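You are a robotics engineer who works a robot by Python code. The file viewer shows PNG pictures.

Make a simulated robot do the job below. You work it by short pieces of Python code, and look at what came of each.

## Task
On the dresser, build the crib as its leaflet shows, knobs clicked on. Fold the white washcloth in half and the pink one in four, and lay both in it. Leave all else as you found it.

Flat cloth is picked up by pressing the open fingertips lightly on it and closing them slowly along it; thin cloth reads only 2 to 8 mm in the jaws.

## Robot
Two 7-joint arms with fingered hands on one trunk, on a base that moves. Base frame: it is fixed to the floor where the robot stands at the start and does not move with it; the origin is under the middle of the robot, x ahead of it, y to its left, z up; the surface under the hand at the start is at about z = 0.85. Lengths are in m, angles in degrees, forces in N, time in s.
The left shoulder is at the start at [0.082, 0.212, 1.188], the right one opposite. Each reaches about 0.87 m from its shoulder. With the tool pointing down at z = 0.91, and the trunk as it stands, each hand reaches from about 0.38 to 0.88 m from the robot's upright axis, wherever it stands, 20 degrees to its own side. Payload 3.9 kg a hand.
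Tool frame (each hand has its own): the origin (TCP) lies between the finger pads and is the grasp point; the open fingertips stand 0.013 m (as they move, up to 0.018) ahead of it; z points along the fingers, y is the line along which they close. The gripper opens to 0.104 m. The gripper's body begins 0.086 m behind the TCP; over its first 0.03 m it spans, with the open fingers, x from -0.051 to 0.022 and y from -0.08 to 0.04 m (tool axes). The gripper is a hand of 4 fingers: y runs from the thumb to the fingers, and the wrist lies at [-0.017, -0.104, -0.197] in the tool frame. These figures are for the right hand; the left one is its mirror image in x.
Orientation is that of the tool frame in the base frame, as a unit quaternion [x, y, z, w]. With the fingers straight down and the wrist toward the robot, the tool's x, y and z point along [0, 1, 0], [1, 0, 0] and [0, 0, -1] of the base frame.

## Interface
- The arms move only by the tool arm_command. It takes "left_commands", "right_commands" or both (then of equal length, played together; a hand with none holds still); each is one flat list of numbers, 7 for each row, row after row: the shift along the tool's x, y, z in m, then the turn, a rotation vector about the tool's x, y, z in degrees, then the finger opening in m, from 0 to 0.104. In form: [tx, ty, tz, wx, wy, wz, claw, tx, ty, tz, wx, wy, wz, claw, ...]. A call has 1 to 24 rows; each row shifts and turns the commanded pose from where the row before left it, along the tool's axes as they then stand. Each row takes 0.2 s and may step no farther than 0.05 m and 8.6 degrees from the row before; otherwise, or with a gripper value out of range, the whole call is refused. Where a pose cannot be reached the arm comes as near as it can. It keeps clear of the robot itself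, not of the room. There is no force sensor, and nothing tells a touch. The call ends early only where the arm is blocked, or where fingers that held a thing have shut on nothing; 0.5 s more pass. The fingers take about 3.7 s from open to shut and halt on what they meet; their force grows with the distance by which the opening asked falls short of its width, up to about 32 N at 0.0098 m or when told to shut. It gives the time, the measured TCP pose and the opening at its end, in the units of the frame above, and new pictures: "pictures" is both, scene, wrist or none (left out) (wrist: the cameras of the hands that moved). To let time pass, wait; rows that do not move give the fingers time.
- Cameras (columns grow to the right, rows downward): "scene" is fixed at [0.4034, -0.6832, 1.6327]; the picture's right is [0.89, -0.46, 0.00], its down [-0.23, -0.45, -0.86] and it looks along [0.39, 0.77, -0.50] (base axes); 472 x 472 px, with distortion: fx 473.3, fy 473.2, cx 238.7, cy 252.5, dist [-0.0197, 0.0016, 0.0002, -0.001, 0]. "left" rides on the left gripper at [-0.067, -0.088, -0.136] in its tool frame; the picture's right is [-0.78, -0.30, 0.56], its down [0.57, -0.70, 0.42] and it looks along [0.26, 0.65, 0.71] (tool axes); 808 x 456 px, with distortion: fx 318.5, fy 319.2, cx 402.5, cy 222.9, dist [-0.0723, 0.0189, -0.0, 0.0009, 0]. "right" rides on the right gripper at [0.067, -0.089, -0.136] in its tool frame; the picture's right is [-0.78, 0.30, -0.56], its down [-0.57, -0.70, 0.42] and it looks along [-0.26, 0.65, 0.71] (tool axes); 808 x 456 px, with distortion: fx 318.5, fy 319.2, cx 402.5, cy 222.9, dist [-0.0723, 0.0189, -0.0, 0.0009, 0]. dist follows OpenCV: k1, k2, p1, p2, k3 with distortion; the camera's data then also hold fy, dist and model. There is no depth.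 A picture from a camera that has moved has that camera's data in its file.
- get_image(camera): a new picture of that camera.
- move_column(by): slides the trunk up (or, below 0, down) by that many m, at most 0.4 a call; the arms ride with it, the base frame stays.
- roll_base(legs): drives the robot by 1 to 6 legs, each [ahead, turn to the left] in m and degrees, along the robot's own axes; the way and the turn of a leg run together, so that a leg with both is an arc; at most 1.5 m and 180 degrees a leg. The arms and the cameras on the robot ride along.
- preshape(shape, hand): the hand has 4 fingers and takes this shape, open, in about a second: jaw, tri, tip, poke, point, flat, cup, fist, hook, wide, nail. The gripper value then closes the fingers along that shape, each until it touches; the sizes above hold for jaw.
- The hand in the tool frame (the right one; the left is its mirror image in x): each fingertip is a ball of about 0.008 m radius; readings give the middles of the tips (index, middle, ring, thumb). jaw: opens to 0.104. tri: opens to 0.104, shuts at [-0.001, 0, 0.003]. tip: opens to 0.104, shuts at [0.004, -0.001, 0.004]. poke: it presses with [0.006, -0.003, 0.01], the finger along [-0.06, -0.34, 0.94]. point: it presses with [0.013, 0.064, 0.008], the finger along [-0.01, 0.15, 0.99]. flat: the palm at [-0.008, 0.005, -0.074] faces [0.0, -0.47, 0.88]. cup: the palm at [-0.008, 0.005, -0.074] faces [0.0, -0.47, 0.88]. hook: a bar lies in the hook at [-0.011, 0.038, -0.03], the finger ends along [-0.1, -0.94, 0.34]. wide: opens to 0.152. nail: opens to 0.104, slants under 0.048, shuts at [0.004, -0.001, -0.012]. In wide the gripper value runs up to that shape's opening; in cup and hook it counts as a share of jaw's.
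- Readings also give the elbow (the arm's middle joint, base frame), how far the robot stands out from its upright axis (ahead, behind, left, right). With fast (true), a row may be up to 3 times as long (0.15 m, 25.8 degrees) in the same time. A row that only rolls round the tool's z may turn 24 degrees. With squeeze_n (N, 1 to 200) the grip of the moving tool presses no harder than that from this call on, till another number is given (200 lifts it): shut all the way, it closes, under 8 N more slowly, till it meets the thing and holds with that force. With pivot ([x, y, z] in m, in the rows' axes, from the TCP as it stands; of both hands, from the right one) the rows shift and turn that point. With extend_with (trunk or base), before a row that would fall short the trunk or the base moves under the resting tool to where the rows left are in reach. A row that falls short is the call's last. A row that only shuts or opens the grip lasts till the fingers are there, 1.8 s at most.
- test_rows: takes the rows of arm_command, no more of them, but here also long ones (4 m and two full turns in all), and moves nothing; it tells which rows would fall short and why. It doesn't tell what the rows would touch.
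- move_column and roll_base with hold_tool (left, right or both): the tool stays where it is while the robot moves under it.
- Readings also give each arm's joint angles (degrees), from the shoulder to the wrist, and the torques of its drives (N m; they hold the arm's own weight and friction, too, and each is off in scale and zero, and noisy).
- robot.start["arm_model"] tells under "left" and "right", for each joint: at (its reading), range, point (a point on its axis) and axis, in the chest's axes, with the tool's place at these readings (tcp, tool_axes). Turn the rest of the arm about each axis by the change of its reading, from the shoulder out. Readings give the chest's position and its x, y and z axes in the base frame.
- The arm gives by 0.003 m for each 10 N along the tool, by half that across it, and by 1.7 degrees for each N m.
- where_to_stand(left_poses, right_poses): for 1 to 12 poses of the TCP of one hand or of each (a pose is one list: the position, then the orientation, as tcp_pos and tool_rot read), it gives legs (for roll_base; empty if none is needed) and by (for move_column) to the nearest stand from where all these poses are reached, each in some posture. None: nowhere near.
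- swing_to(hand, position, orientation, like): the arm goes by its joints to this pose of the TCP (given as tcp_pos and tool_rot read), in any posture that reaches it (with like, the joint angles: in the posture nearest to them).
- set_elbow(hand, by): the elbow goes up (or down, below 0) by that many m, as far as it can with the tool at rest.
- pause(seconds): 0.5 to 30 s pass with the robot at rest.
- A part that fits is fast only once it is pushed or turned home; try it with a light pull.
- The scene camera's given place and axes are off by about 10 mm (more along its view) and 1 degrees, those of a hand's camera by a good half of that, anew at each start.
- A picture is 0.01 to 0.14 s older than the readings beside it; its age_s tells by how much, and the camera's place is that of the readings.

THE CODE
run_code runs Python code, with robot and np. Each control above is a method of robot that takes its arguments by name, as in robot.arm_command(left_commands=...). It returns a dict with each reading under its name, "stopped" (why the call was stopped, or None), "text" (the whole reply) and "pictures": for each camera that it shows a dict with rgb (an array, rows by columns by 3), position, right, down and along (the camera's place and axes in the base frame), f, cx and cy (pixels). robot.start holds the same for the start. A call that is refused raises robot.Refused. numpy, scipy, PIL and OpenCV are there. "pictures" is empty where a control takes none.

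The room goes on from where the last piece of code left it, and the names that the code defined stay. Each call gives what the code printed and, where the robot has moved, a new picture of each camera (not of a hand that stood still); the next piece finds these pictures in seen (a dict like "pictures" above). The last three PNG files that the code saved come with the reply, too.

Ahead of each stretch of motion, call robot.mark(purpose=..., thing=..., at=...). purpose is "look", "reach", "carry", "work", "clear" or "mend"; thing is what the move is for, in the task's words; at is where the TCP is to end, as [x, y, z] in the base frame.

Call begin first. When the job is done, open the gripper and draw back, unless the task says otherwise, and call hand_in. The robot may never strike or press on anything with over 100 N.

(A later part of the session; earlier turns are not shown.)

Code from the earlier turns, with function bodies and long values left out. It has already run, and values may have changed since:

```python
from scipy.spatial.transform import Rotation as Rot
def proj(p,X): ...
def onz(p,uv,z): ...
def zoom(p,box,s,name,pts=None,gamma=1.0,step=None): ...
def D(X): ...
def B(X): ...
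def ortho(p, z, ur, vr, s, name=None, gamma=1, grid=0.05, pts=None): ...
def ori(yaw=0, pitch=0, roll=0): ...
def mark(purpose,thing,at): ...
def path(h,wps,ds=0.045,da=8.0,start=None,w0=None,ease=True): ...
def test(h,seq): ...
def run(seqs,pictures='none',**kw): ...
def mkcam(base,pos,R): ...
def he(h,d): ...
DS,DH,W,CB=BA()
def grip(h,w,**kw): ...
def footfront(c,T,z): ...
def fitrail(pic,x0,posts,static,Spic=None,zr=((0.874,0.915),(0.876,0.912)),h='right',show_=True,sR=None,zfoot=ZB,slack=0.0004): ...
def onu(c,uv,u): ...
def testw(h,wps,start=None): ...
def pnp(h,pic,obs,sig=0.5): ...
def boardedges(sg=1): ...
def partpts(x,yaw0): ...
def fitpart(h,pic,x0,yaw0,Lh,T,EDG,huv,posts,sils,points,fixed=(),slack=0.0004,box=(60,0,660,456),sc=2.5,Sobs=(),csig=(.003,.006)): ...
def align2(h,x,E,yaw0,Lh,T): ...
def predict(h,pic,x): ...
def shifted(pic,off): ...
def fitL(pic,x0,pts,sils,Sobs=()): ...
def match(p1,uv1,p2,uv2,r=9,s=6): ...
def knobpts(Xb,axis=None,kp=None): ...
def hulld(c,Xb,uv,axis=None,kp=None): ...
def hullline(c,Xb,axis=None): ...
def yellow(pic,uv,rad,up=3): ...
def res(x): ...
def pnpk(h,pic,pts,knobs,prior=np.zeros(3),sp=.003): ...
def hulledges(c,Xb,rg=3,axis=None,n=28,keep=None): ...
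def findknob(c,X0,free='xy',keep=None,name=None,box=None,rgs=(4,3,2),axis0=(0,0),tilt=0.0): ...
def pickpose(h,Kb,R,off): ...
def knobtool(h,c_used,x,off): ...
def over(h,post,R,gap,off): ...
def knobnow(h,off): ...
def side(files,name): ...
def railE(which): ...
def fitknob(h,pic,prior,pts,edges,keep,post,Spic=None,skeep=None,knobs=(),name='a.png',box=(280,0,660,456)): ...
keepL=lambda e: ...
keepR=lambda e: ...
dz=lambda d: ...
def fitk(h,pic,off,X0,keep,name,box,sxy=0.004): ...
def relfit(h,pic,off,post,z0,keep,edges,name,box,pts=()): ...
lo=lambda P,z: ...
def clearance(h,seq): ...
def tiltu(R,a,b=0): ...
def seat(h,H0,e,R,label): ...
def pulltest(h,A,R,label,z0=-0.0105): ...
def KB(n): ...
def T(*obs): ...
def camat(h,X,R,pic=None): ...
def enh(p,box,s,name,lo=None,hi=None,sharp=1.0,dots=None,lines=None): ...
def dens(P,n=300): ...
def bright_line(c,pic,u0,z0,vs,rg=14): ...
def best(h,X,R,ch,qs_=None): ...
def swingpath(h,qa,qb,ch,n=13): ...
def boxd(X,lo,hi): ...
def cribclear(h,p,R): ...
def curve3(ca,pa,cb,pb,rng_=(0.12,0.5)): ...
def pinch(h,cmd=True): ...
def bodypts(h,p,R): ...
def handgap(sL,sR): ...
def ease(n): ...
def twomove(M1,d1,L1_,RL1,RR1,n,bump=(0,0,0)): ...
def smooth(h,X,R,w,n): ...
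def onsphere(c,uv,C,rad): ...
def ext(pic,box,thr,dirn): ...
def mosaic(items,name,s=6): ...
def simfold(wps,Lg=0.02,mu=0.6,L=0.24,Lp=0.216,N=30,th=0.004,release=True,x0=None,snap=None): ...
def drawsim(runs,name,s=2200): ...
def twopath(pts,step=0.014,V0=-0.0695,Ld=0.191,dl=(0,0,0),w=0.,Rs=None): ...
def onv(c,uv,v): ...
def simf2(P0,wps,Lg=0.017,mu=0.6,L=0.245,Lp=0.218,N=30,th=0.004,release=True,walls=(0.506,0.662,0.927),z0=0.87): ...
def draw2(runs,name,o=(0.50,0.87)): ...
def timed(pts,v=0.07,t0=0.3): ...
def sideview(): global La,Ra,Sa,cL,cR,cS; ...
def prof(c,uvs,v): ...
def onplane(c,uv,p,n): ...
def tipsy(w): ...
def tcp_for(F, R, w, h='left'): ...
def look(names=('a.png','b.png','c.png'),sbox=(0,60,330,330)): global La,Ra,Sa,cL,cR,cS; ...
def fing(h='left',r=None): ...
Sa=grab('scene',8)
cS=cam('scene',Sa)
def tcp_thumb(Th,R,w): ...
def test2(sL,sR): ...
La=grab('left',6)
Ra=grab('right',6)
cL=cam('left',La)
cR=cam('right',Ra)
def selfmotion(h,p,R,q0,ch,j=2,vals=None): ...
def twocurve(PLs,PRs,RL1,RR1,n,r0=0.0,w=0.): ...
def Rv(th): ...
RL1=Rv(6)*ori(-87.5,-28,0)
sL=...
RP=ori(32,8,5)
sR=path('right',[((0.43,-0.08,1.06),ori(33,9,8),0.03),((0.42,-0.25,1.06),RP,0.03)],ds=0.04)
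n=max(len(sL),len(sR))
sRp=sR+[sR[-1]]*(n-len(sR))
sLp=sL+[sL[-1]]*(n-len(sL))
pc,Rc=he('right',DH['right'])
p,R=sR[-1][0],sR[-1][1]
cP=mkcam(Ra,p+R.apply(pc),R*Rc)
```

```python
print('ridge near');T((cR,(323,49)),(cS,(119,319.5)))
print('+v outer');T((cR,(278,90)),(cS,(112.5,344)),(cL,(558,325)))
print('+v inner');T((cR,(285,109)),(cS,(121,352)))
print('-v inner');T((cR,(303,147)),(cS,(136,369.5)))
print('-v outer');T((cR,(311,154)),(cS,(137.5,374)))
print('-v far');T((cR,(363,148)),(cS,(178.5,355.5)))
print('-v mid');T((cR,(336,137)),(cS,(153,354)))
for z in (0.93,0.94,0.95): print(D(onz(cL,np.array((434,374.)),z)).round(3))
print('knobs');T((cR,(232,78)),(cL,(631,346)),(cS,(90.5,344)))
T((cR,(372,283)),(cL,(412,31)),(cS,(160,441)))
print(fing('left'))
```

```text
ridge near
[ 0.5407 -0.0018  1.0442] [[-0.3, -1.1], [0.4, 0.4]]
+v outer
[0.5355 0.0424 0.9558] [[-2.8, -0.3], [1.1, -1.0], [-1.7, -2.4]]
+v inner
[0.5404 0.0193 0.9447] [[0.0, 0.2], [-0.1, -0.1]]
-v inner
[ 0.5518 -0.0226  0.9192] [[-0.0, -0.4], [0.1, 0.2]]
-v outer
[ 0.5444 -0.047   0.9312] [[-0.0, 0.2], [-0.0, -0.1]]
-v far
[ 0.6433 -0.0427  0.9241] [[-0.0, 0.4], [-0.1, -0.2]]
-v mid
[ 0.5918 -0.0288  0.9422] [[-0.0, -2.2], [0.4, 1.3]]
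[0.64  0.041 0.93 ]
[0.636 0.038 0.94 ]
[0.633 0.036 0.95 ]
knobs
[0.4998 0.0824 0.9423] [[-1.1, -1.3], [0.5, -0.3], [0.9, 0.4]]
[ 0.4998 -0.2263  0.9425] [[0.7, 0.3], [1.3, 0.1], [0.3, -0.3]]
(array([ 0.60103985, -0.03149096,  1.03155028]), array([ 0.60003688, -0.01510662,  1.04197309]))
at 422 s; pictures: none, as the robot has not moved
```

```python
RL2=Rv(6)*ori(-88,-22,0)
RL3=Rv(6)*ori(-88,-28,0)
sA=path('left',[((0.601,-0.012,1.073),RL1,0.0),((0.600,0.04,1.09),RL2,0.0),((0.599,0.10,1.09),RL2,0.0),((0.599,0.135,1.072),RL2,0.0),((0.599,0.128,1.045),RL2,0.0),((0.599,0.08,1.025),RL2,0.0),((0.599,0.02,0.995),RL3,0.0),((0.599,-0.005,0.975),RL3,0.0)],ds=0.022,da=5)
print(len(sA),test('left',sA),clearance('left',sA))
for a in sA: print(D(a[0]).round(3),end=' ')
sB=path('left',[((0.599,-0.045,0.94),RL3,0.0),((0.599,-0.085,0.915),RL3,0.0)],ds=0.015,start=(sA[-1][0],sA[-1][1]))
print(test('left',sA[::2]+sB),clearance('left',sB))
print(robot.start['arm_model']['left'])
```

```text
17 every row is in reach 0.024
[ 0.601 -0.019  1.063] [ 0.601 -0.007  1.077] [0.6   0.013 1.086] [0.6   0.037 1.09 ] [0.6   0.058 1.09 ] [0.599 0.08  1.09 ] [0.599 0.101 1.09 ] [0.599 0.126 1.082] [0.599 0.135 1.067] [0.599 0.128 1.045] [0.599 0.113 1.036] [0.599 0.089 1.028] [0.599 0.069 1.02 ] [0.599 0.049 1.011] [0.599 0.03  1.001] [0.599 0.012 0.989] [ 0.599 -0.005  0.975] every row is in reach 0.025
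{'at': [144.02, 79.27, -93.39, 77.01, 107.84, -98.22, 28.04], 'range': [[-66.0, 170.0], [-23.0, 147.0], [-147.0, 147.0], [2.0, 144.0], [-164.0, 164.0], [-115.0, 115.0], [-172.0, 172.0]], 'point': [[0.0698, 0.1535, 0.0001], [0.0819, 0.212, 0.0356], [0.1057, 0.2755, 0.0897], [0.1783, 0.4044, 0.231], [0.2494, 0.3792, 0.3152], [0.4144, 0.3255, 0.4807], [0.4475, 0.3258, 0.4368]], 'axis': [[0.0, -0.9553, -0.2956], [-0.8093, -0.1737, 0.5611], [-0.275, -0.7322, -0.6232], [0.7772, 0.2123, -0.5924], [-0.6133, 0.4661, -0.6377], [-0.3721, -0.8826, -0.2873], [-0.6018, -0.0062, 0.7986]], 'slides': [False, False, False, False, False, False, False], 'tcp': [0.5189, 0.3101, 0.2841], 'tool_axes': [[-0.0038, 1.0, 0.0049], [1.0, 0.0038, 0.0001], [0.0, 0.0049, -1.0]]}
at 422 s; pictures: scene
```

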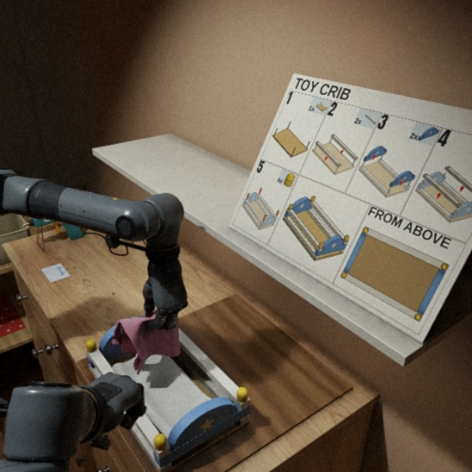

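```python
mark('carry','pink washcloth',(0.599,-0.005,0.975))
r=run({'left':sA})
look(sbox=(60,240,300,472))
zoom(Ra,(200,20,440,240),4.6,'b.png',gamma=.7)
```

```text
left at [ 0.5976 -0.0051  0.9738] err mm [-1.4 -0.1 -1.2] deg [ 0.16 -0.01 -0.08] w 0.006 q [59.9, 23.6, -66.1, 77.8, 73.3, -80.5, -26.5] elb [0.4  0.25 1.24] t 425.5
at 426 s; pictures: scene, left, a.png, c.png, b.png
```

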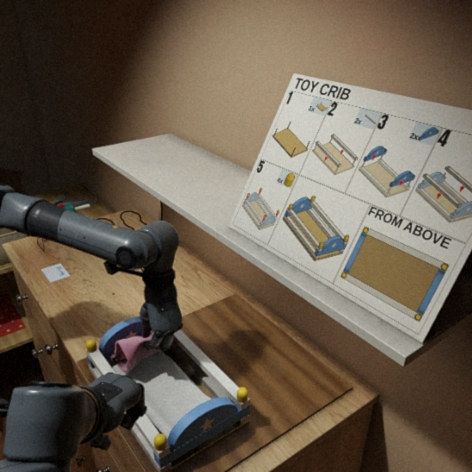

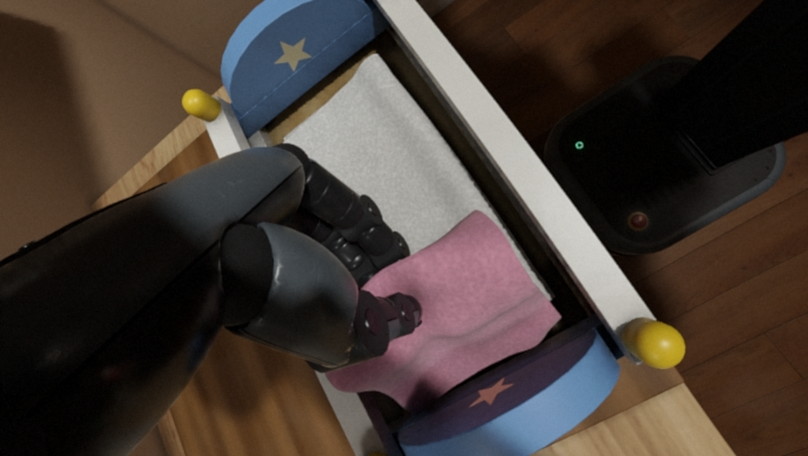

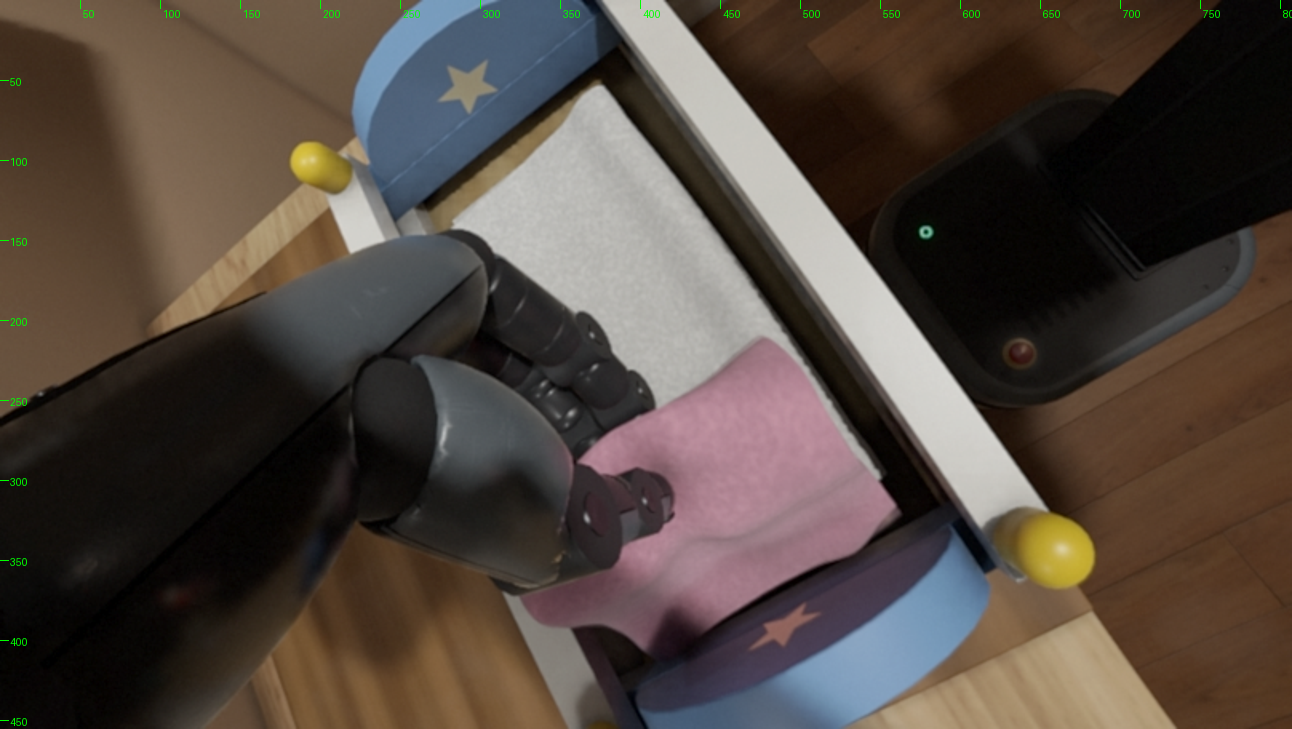

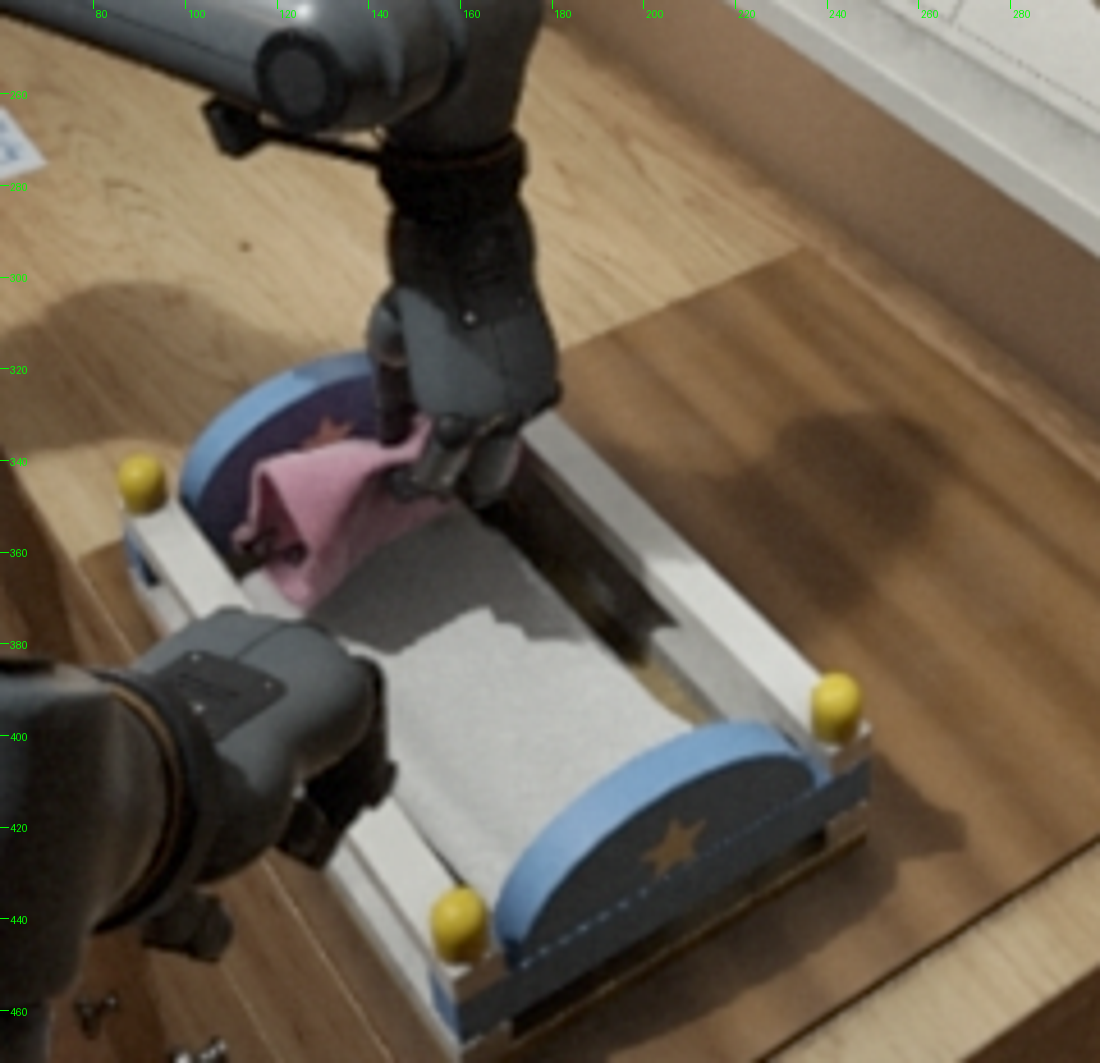

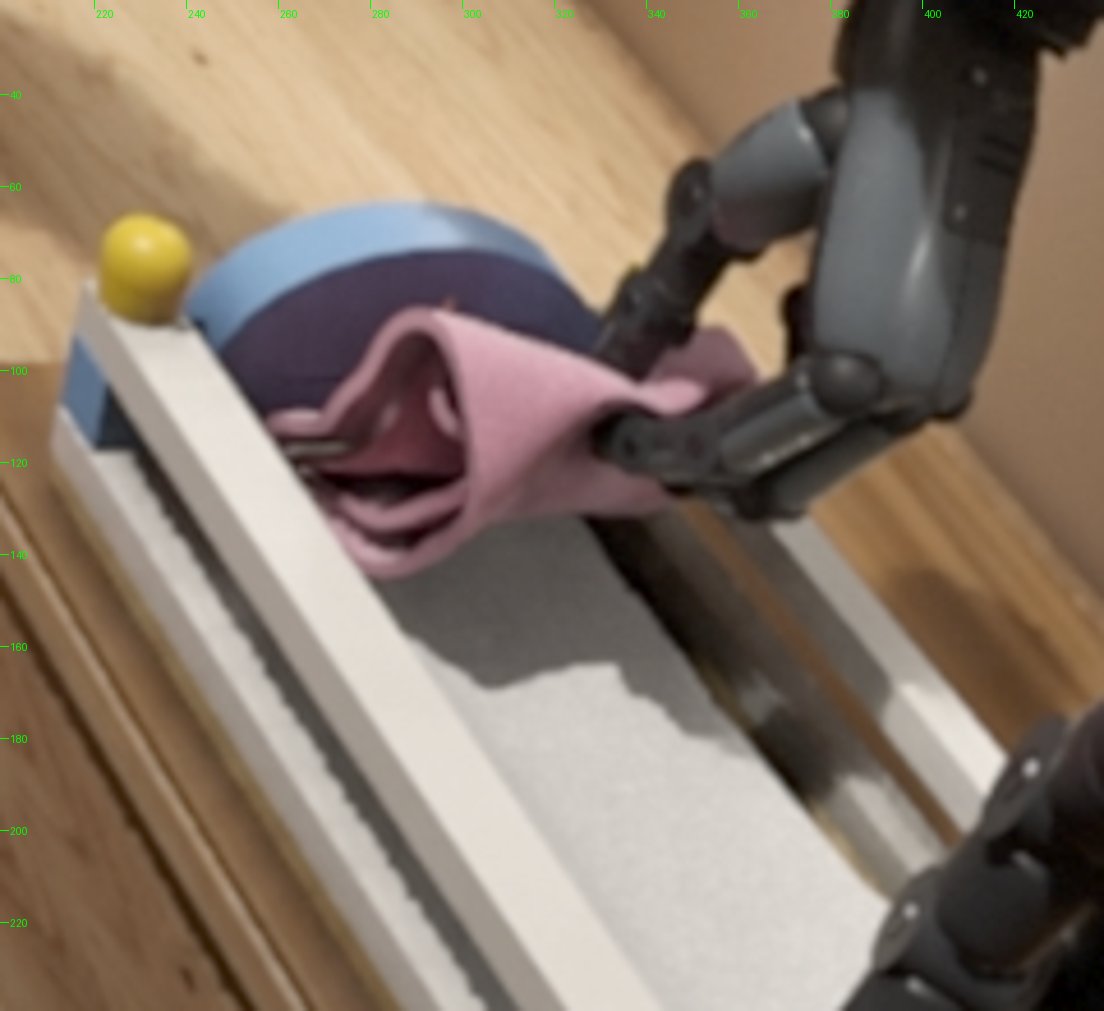

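```python
sB=path('left',[((0.599,-0.045,0.948),RL3,0.0),((0.599,-0.075,0.926),RL3,0.0),((0.599,-0.09,0.916),RL3,0.0)],ds=0.014)
print(len(sB),test('left',sB))
mark('carry','pink washcloth',(0.599,-0.09,0.916))
r=run({'left':sB})
look(sbox=(60,240,300,472))
zoom(Ra,(230,70,470,290),4.6,'b.png',gamma=.7)
```

```text
8 every row is in reach
left at [ 0.5978 -0.0904  0.9159] err mm [-1.2 -0.4 -0.1] deg [ 0.17  0.1  -0.06] w 0.006 q [63.4, 2.1, -69.8, 49.7, 71.9, -73.1, -31.5] elb [0.39 0.14 1.23] t 427.9
at 428 s; pictures: scene, left, a.png, c.png, b.png
```

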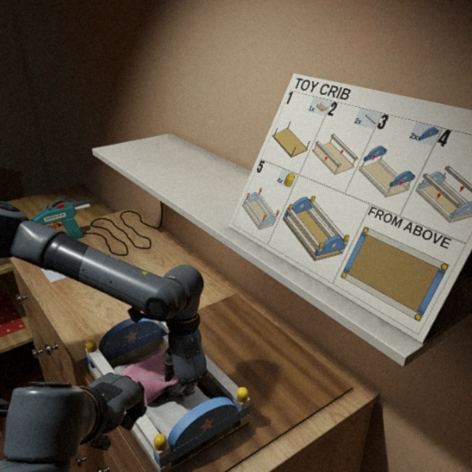

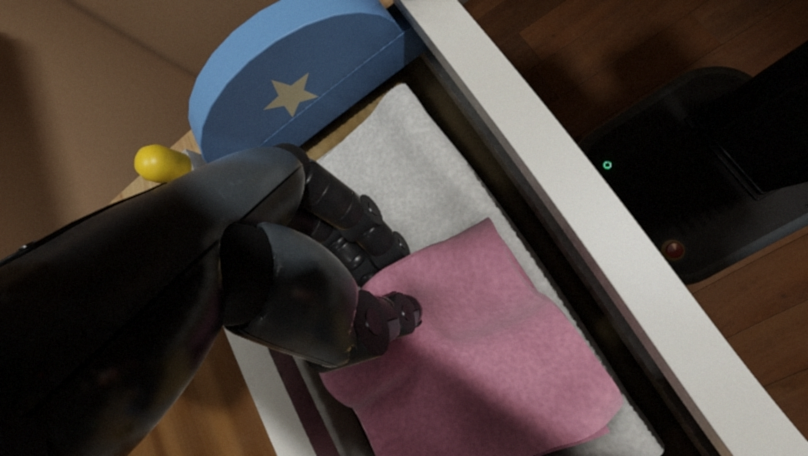

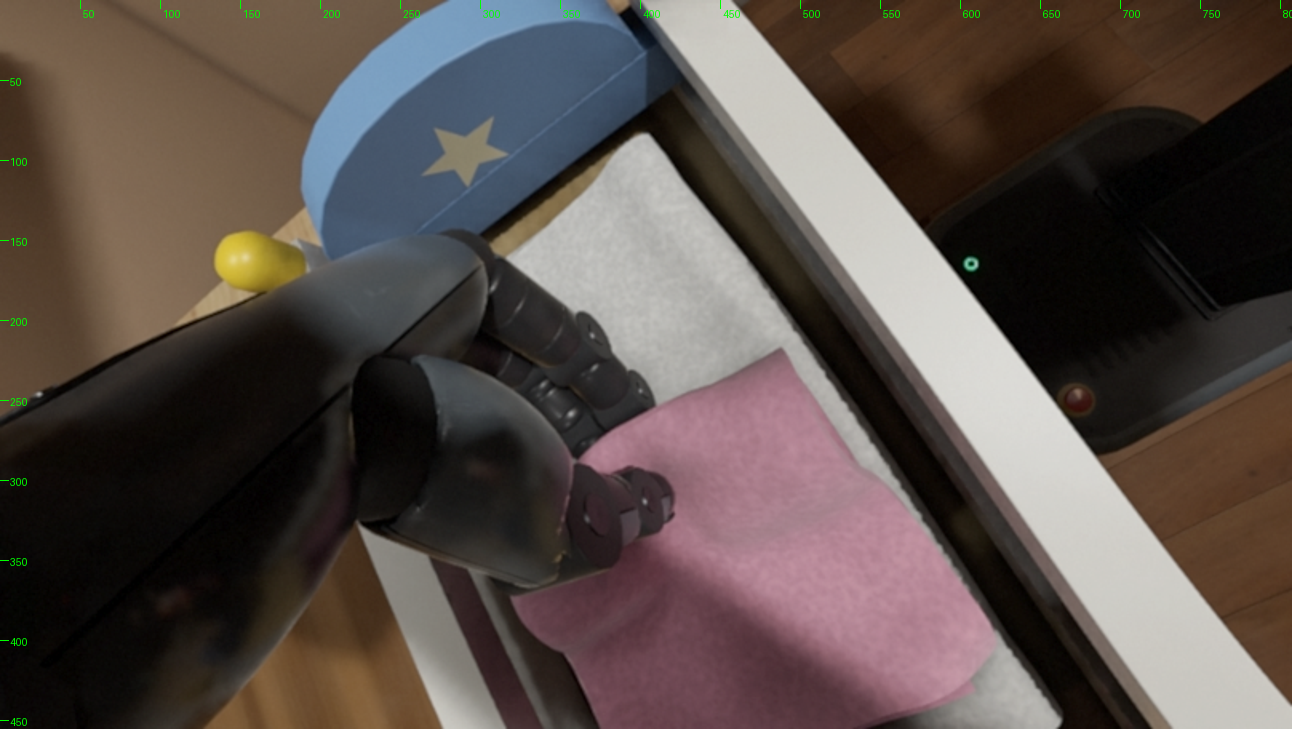

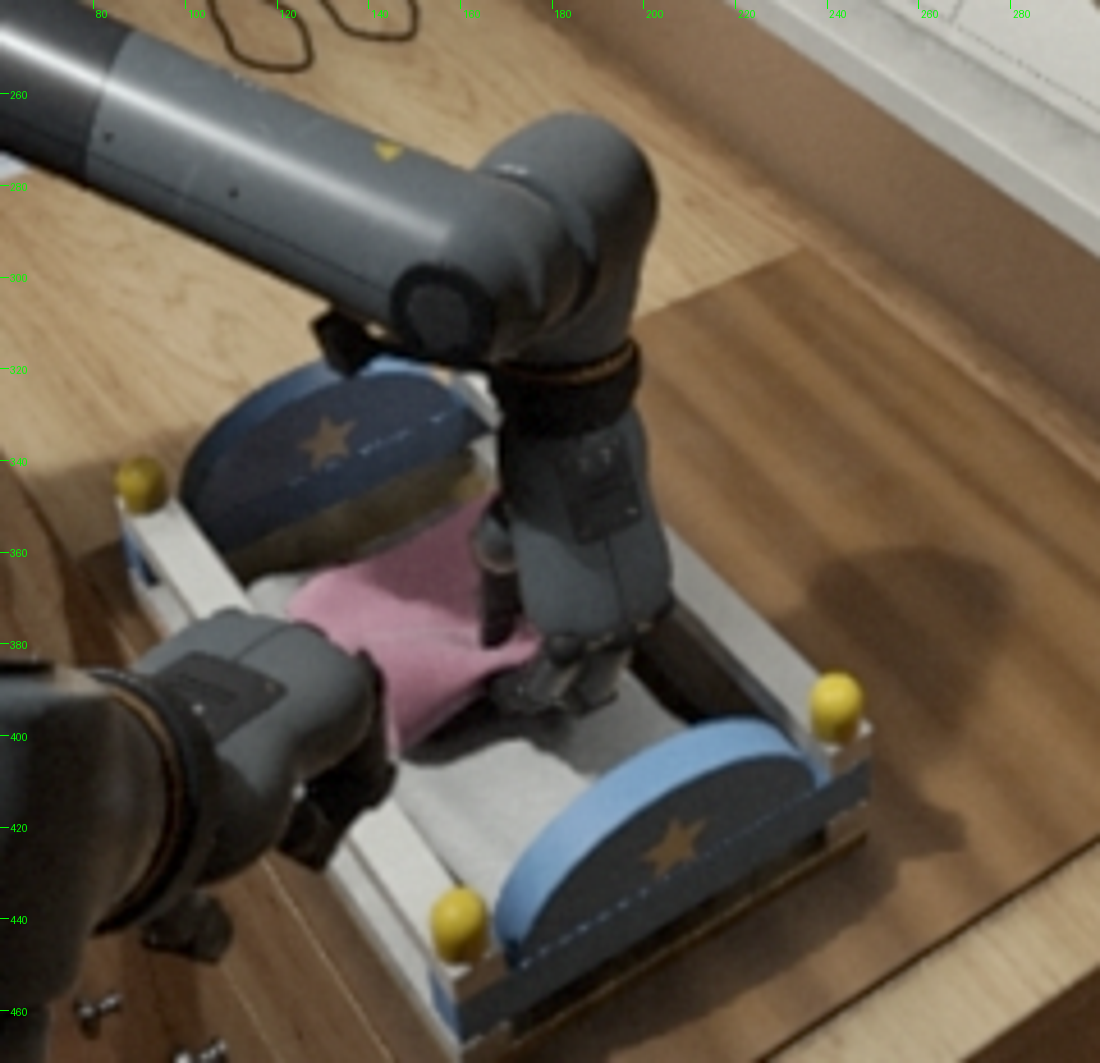

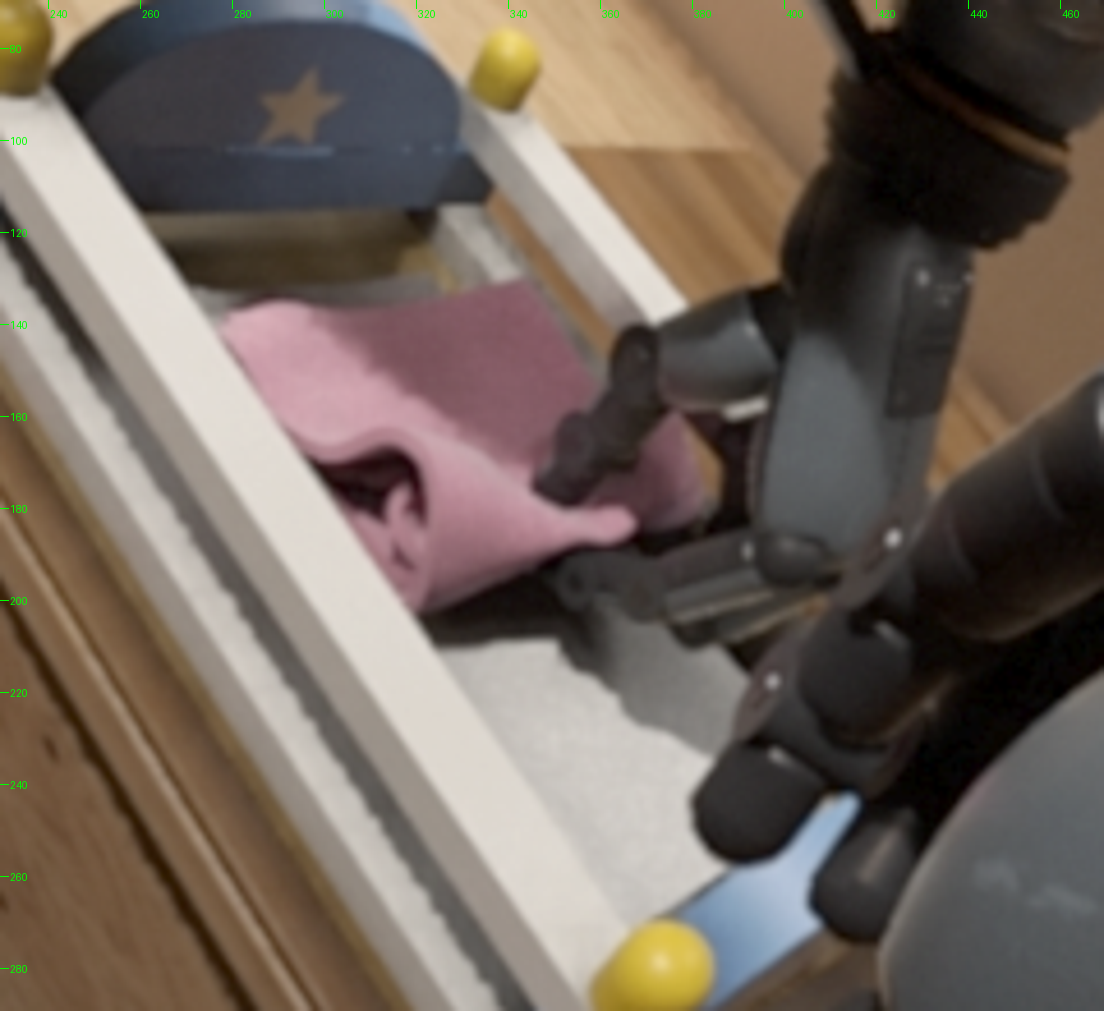

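```python
print(D(onz(cR,np.array((343,131.)),0.895)).round(3), D(onz(cL,np.array((620,400.)),0.91)).round(3))
mark('clear','pink washcloth',(0.585,-0.085,1.04))
r=grip('left',0.03)
s=path('left',[((0.598,-0.106,0.919),RL3,0.03),((0.597,-0.112,0.94),RL3,0.03),((0.593,-0.106,0.99),Rv(4)*ori(-87,-24,0),0.03),((0.585,-0.085,1.04),Rv(2)*ori(-85,-20,0),0.03)],ds=0.018)
print(len(s),test('left',s))
look(sbox=(60,240,300,472))
zoom(Ra,(230,70,470,290),4.6,'b.png',gamma=.7)
```

```text
[0.667 0.023 0.895] [0.532 0.002 0.91 ]
left at [ 0.5977 -0.0899  0.9159] err mm [-1.3  0.1 -0.1] deg [ 0.05 -0.   -0.08] w 0.0315 q [63.3, 2.3, -69.8, 50.0, 71.9, -73.0, -31.4] elb [0.39 0.15 1.23] t 429.2
8 every row is in reach
at 429 s; pictures: scene, left, a.png, c.png, b.png
```

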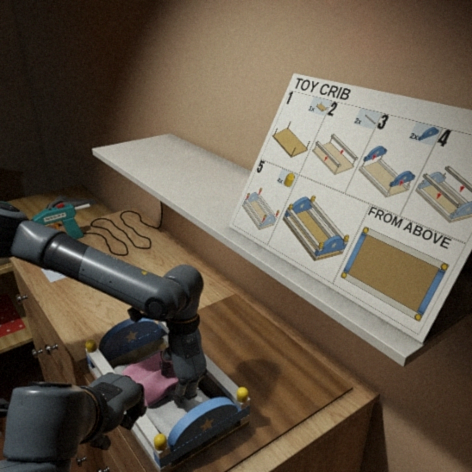

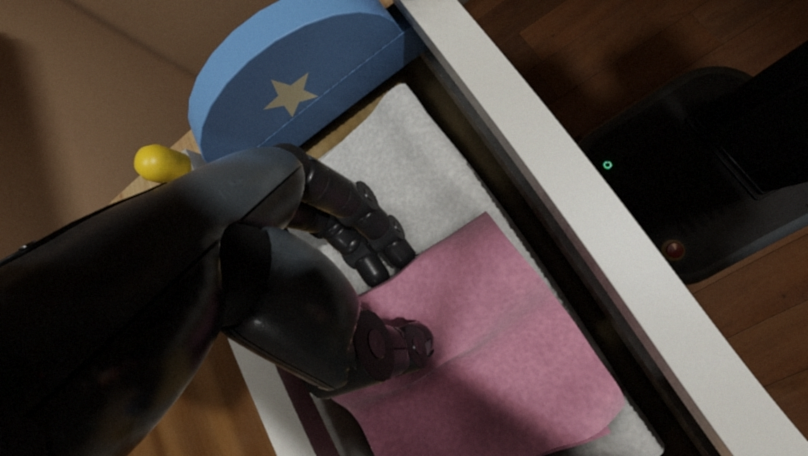

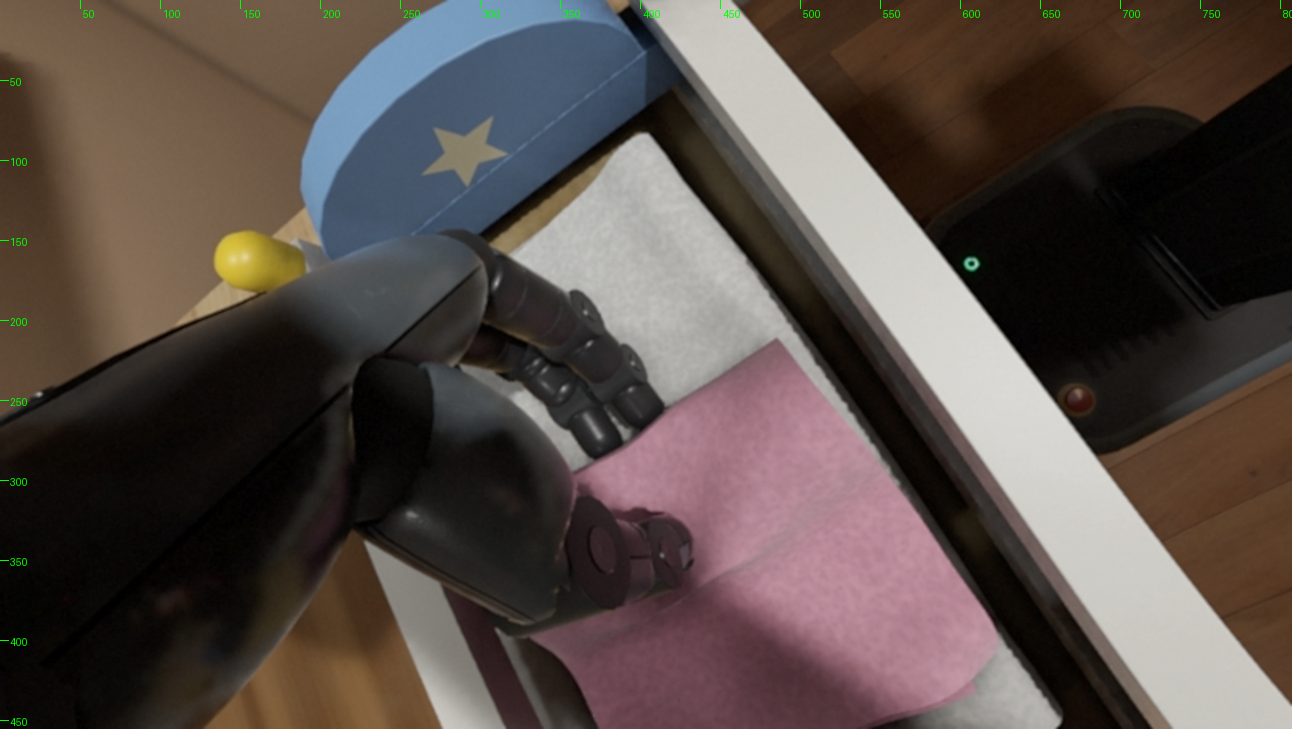

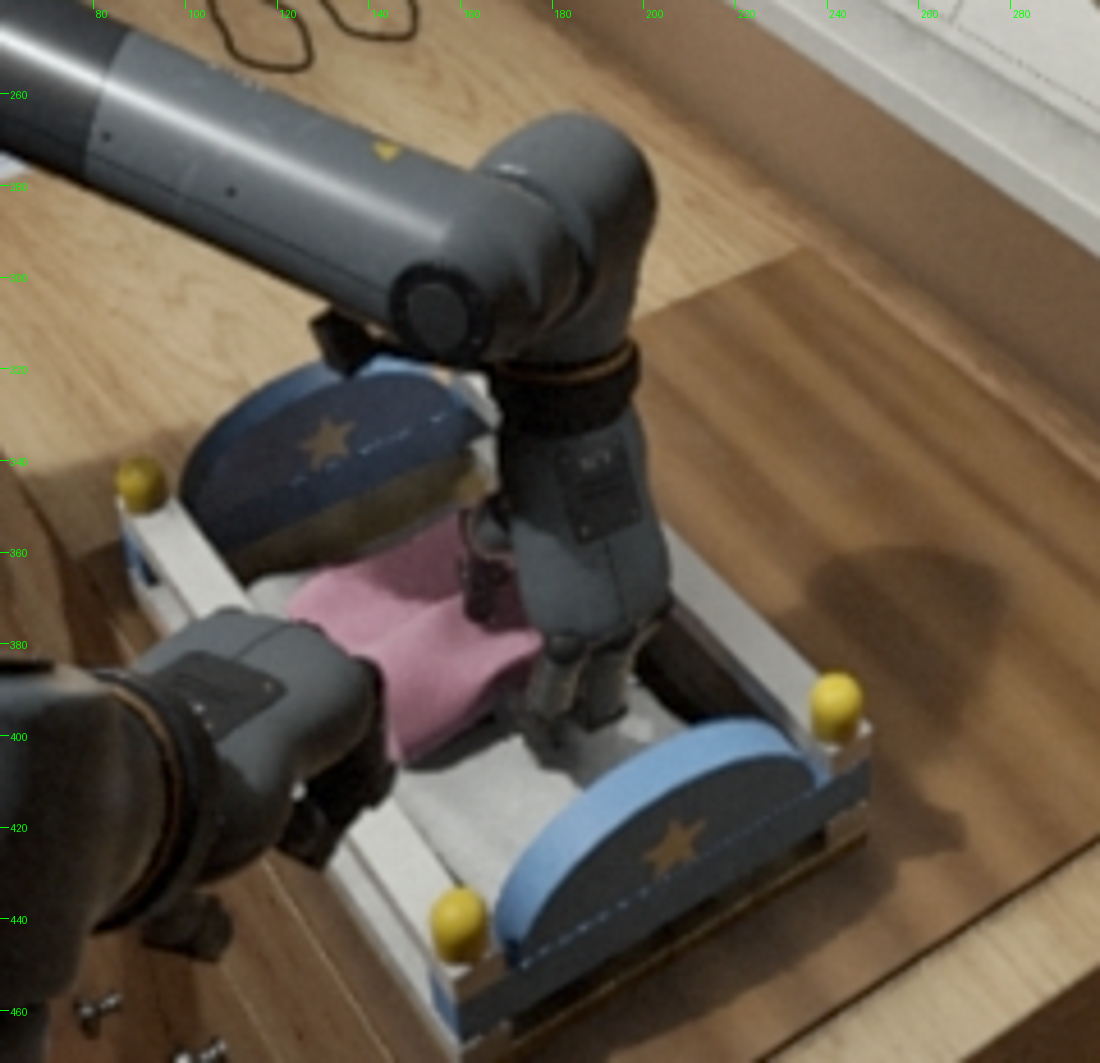

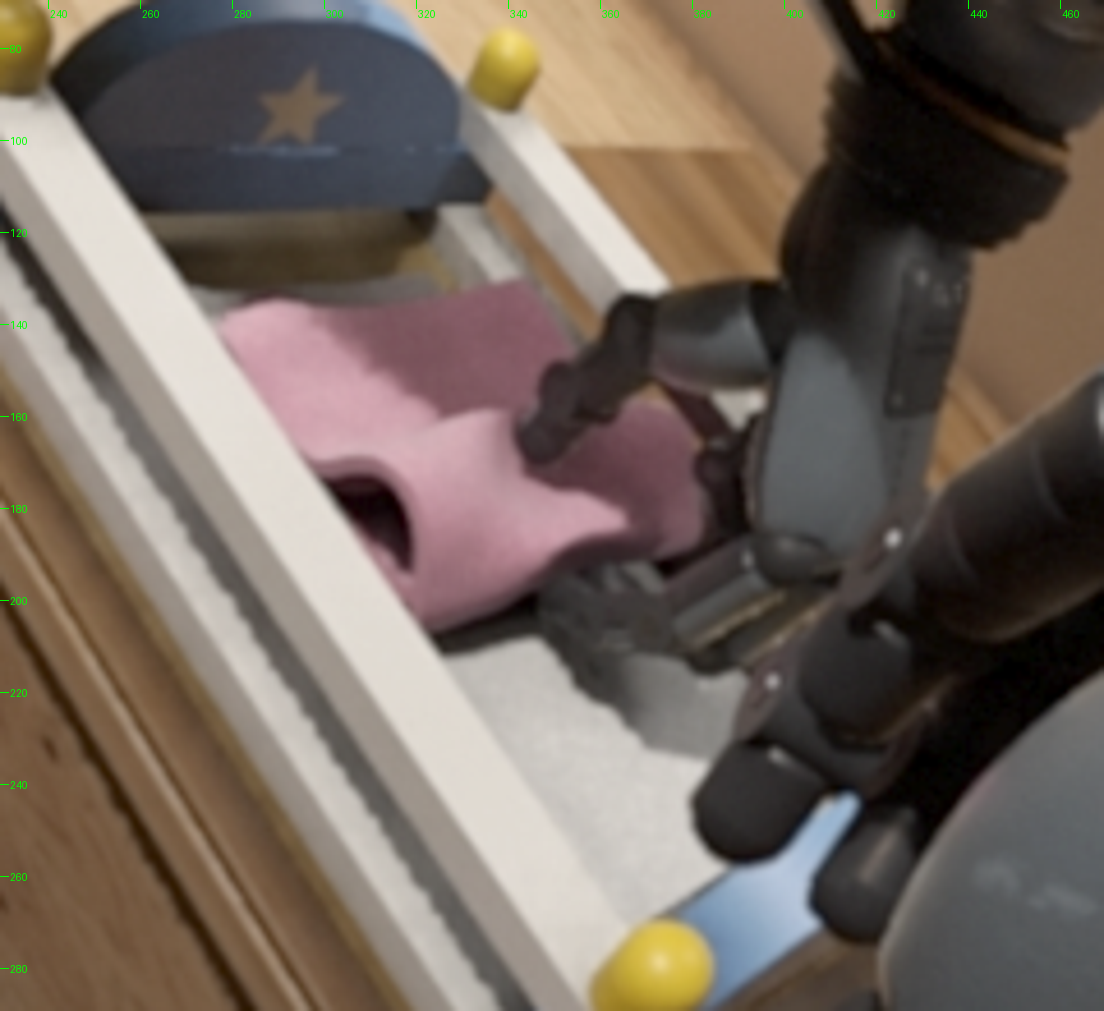

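```python
s=path('left',[((0.598,-0.101,0.924),RL3,0.03),((0.597,-0.110,0.945),RL3,0.03),((0.593,-0.106,0.99),Rv(4)*ori(-87,-24,0),0.03),((0.580,-0.085,1.045),Rv(2)*ori(-84,-20,0),0.03)],ds=0.016)
print(len(s),test('left',s))
r=run({'left':s})
look(sbox=(60,240,300,472))
zoom(Ra,(230,70,470,290),4.6,'b.png',gamma=.7)
```

```text
9 every row is in reach
left at [ 0.5785 -0.0851  1.044 ] err mm [-1.5 -0.1 -1. ] deg [-0.25  0.    0.35] w 0.0312 q [61.8, 22.1, -61.8, 88.2, 70.1, -79.0, -12.1] elb [0.41 0.24 1.25] t 431.6
at 432 s; pictures: scene, left, a.png, c.png, b.png
```

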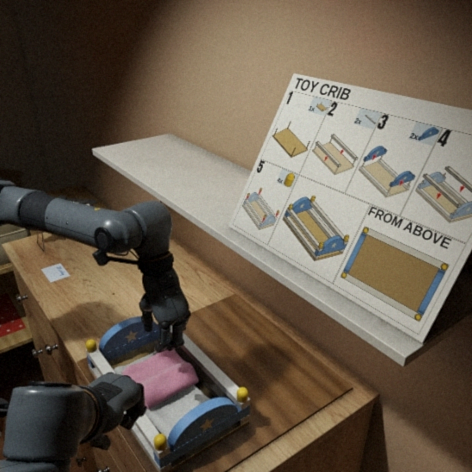

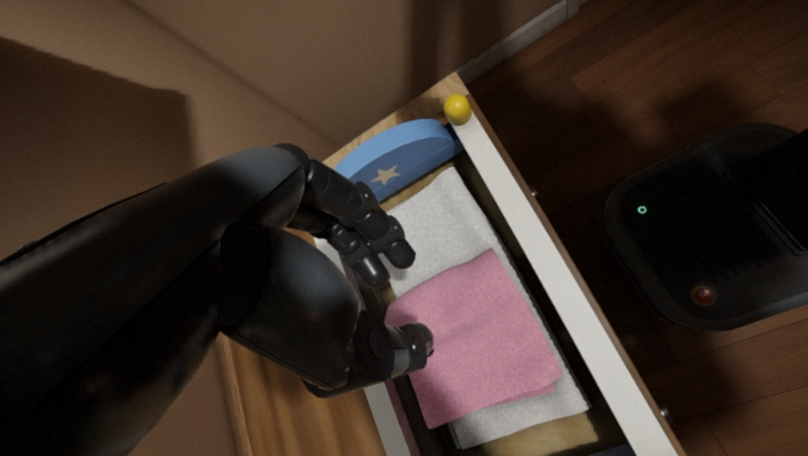

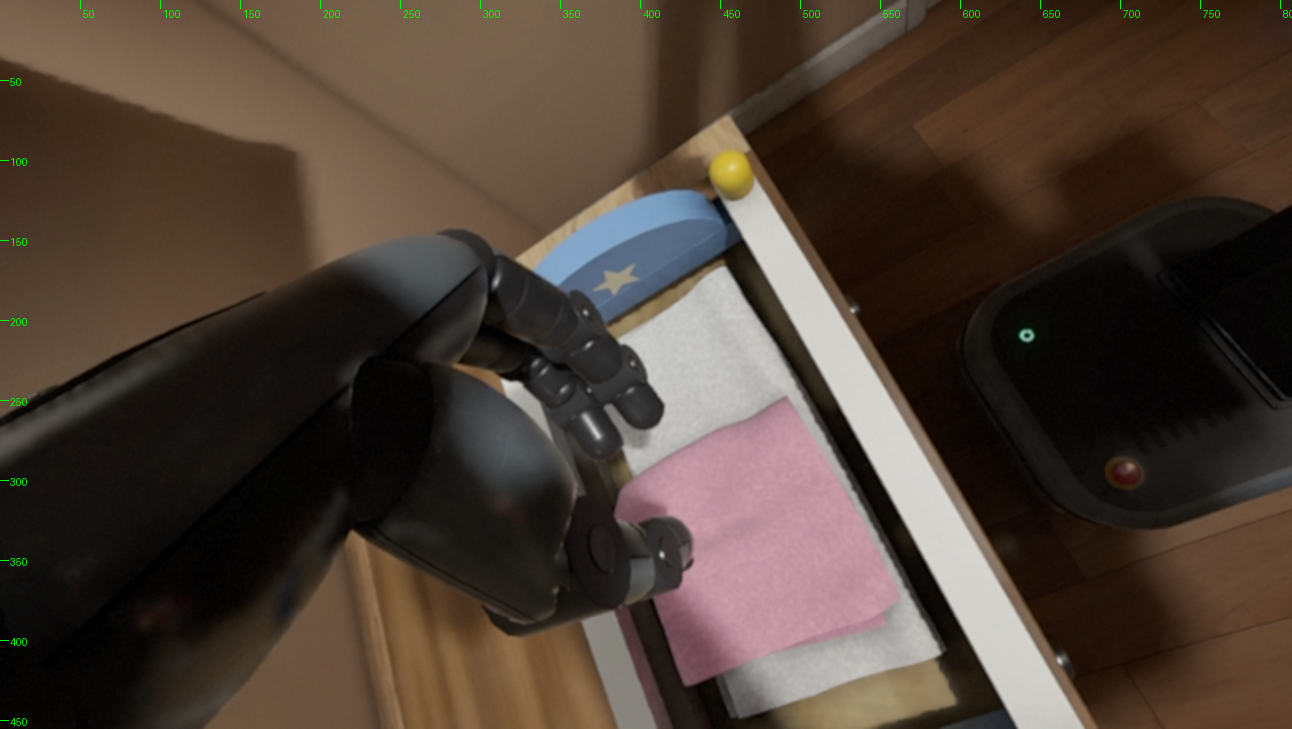

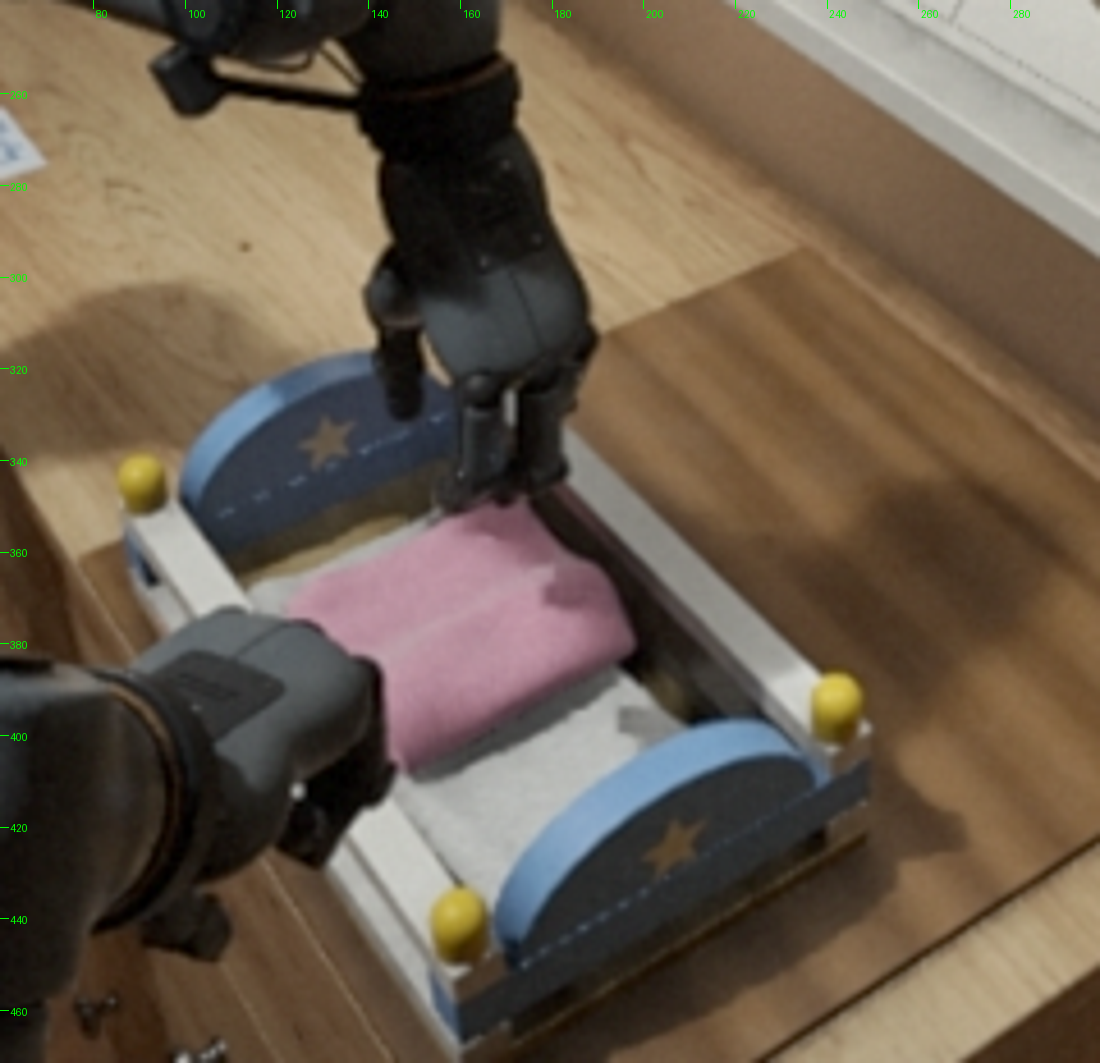

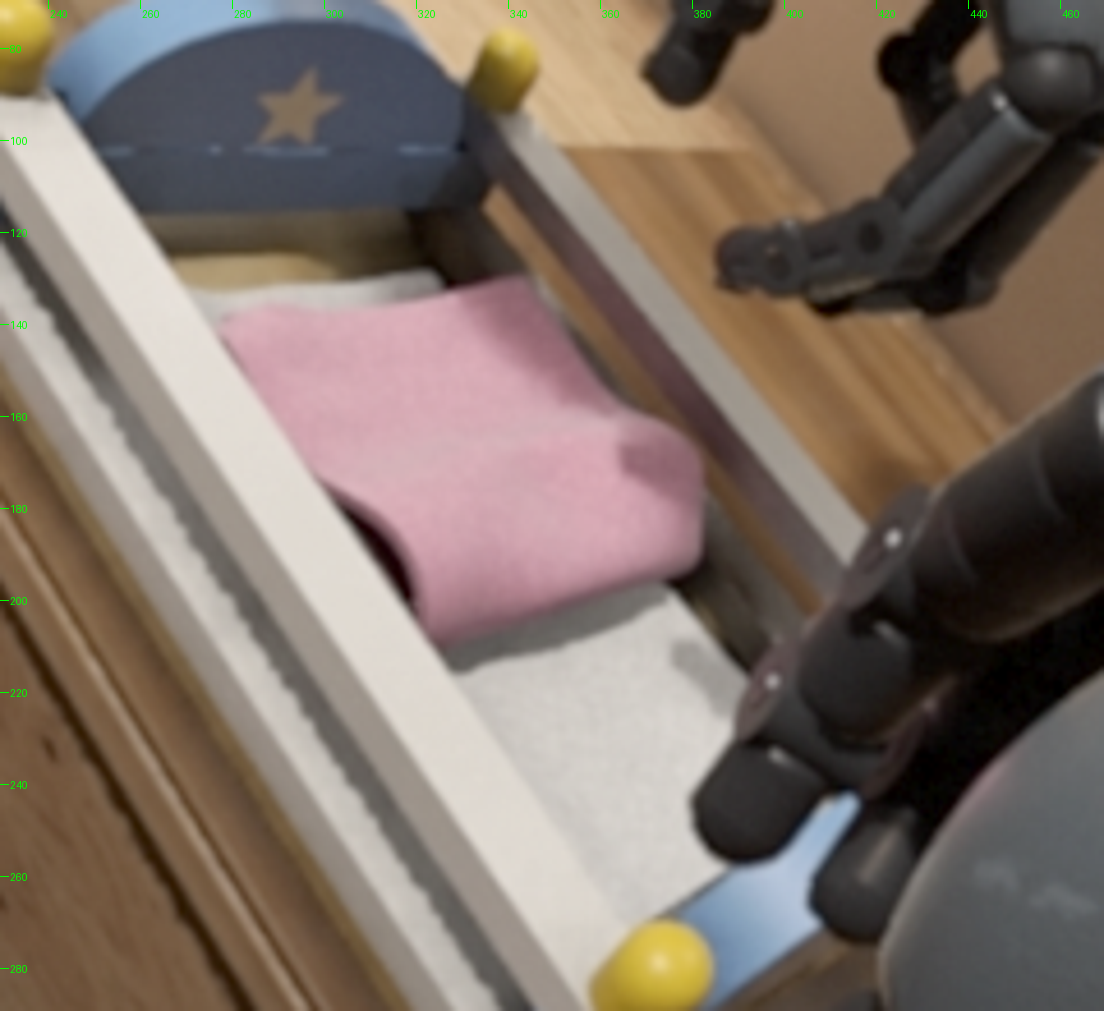

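```python
ortho(cL,0.905,(0.47,0.71),(-0.25,0.11),3200,'a.png',gamma=.8)
zoom(La,(380,230,620,456),4.6,'b.png',gamma=.8)
print('far hem');T((cR,(343,130)),(cL,(429,428)),(cS,(173,348)))
print('near hem');T((cR,(278,140)),(cL,(561,374)),(cS,(123,371)))
print('near spine');T((cR,(323,207)),(cL,(491,248)),(cS,(147,406)))
print('far spine');T((cR,(382,188)),(cL,(386,310)),(cS,(198,380)))
```

```text
far hem
[0.6586 0.0137 0.9007] [[0.5, 2.6], [0.1, 0.4], [-0.8, -1.5]]
near hem
[0.5333 0.0055 0.9057] [[-1.4, -0.0], [-2.4, -1.2], [-0.1, -0.5]]
near spine
[ 0.534  -0.1081  0.9022] [[-1.4, 0.7], [1.3, -1.1], [1.3, -1.2]]
far spine
[ 0.6569 -0.1007  0.8937] [[-0.5, 0.9], [1.8, -1.1], [0.8, -1.6]]
at 432 s; pictures: a.png, b.png
```

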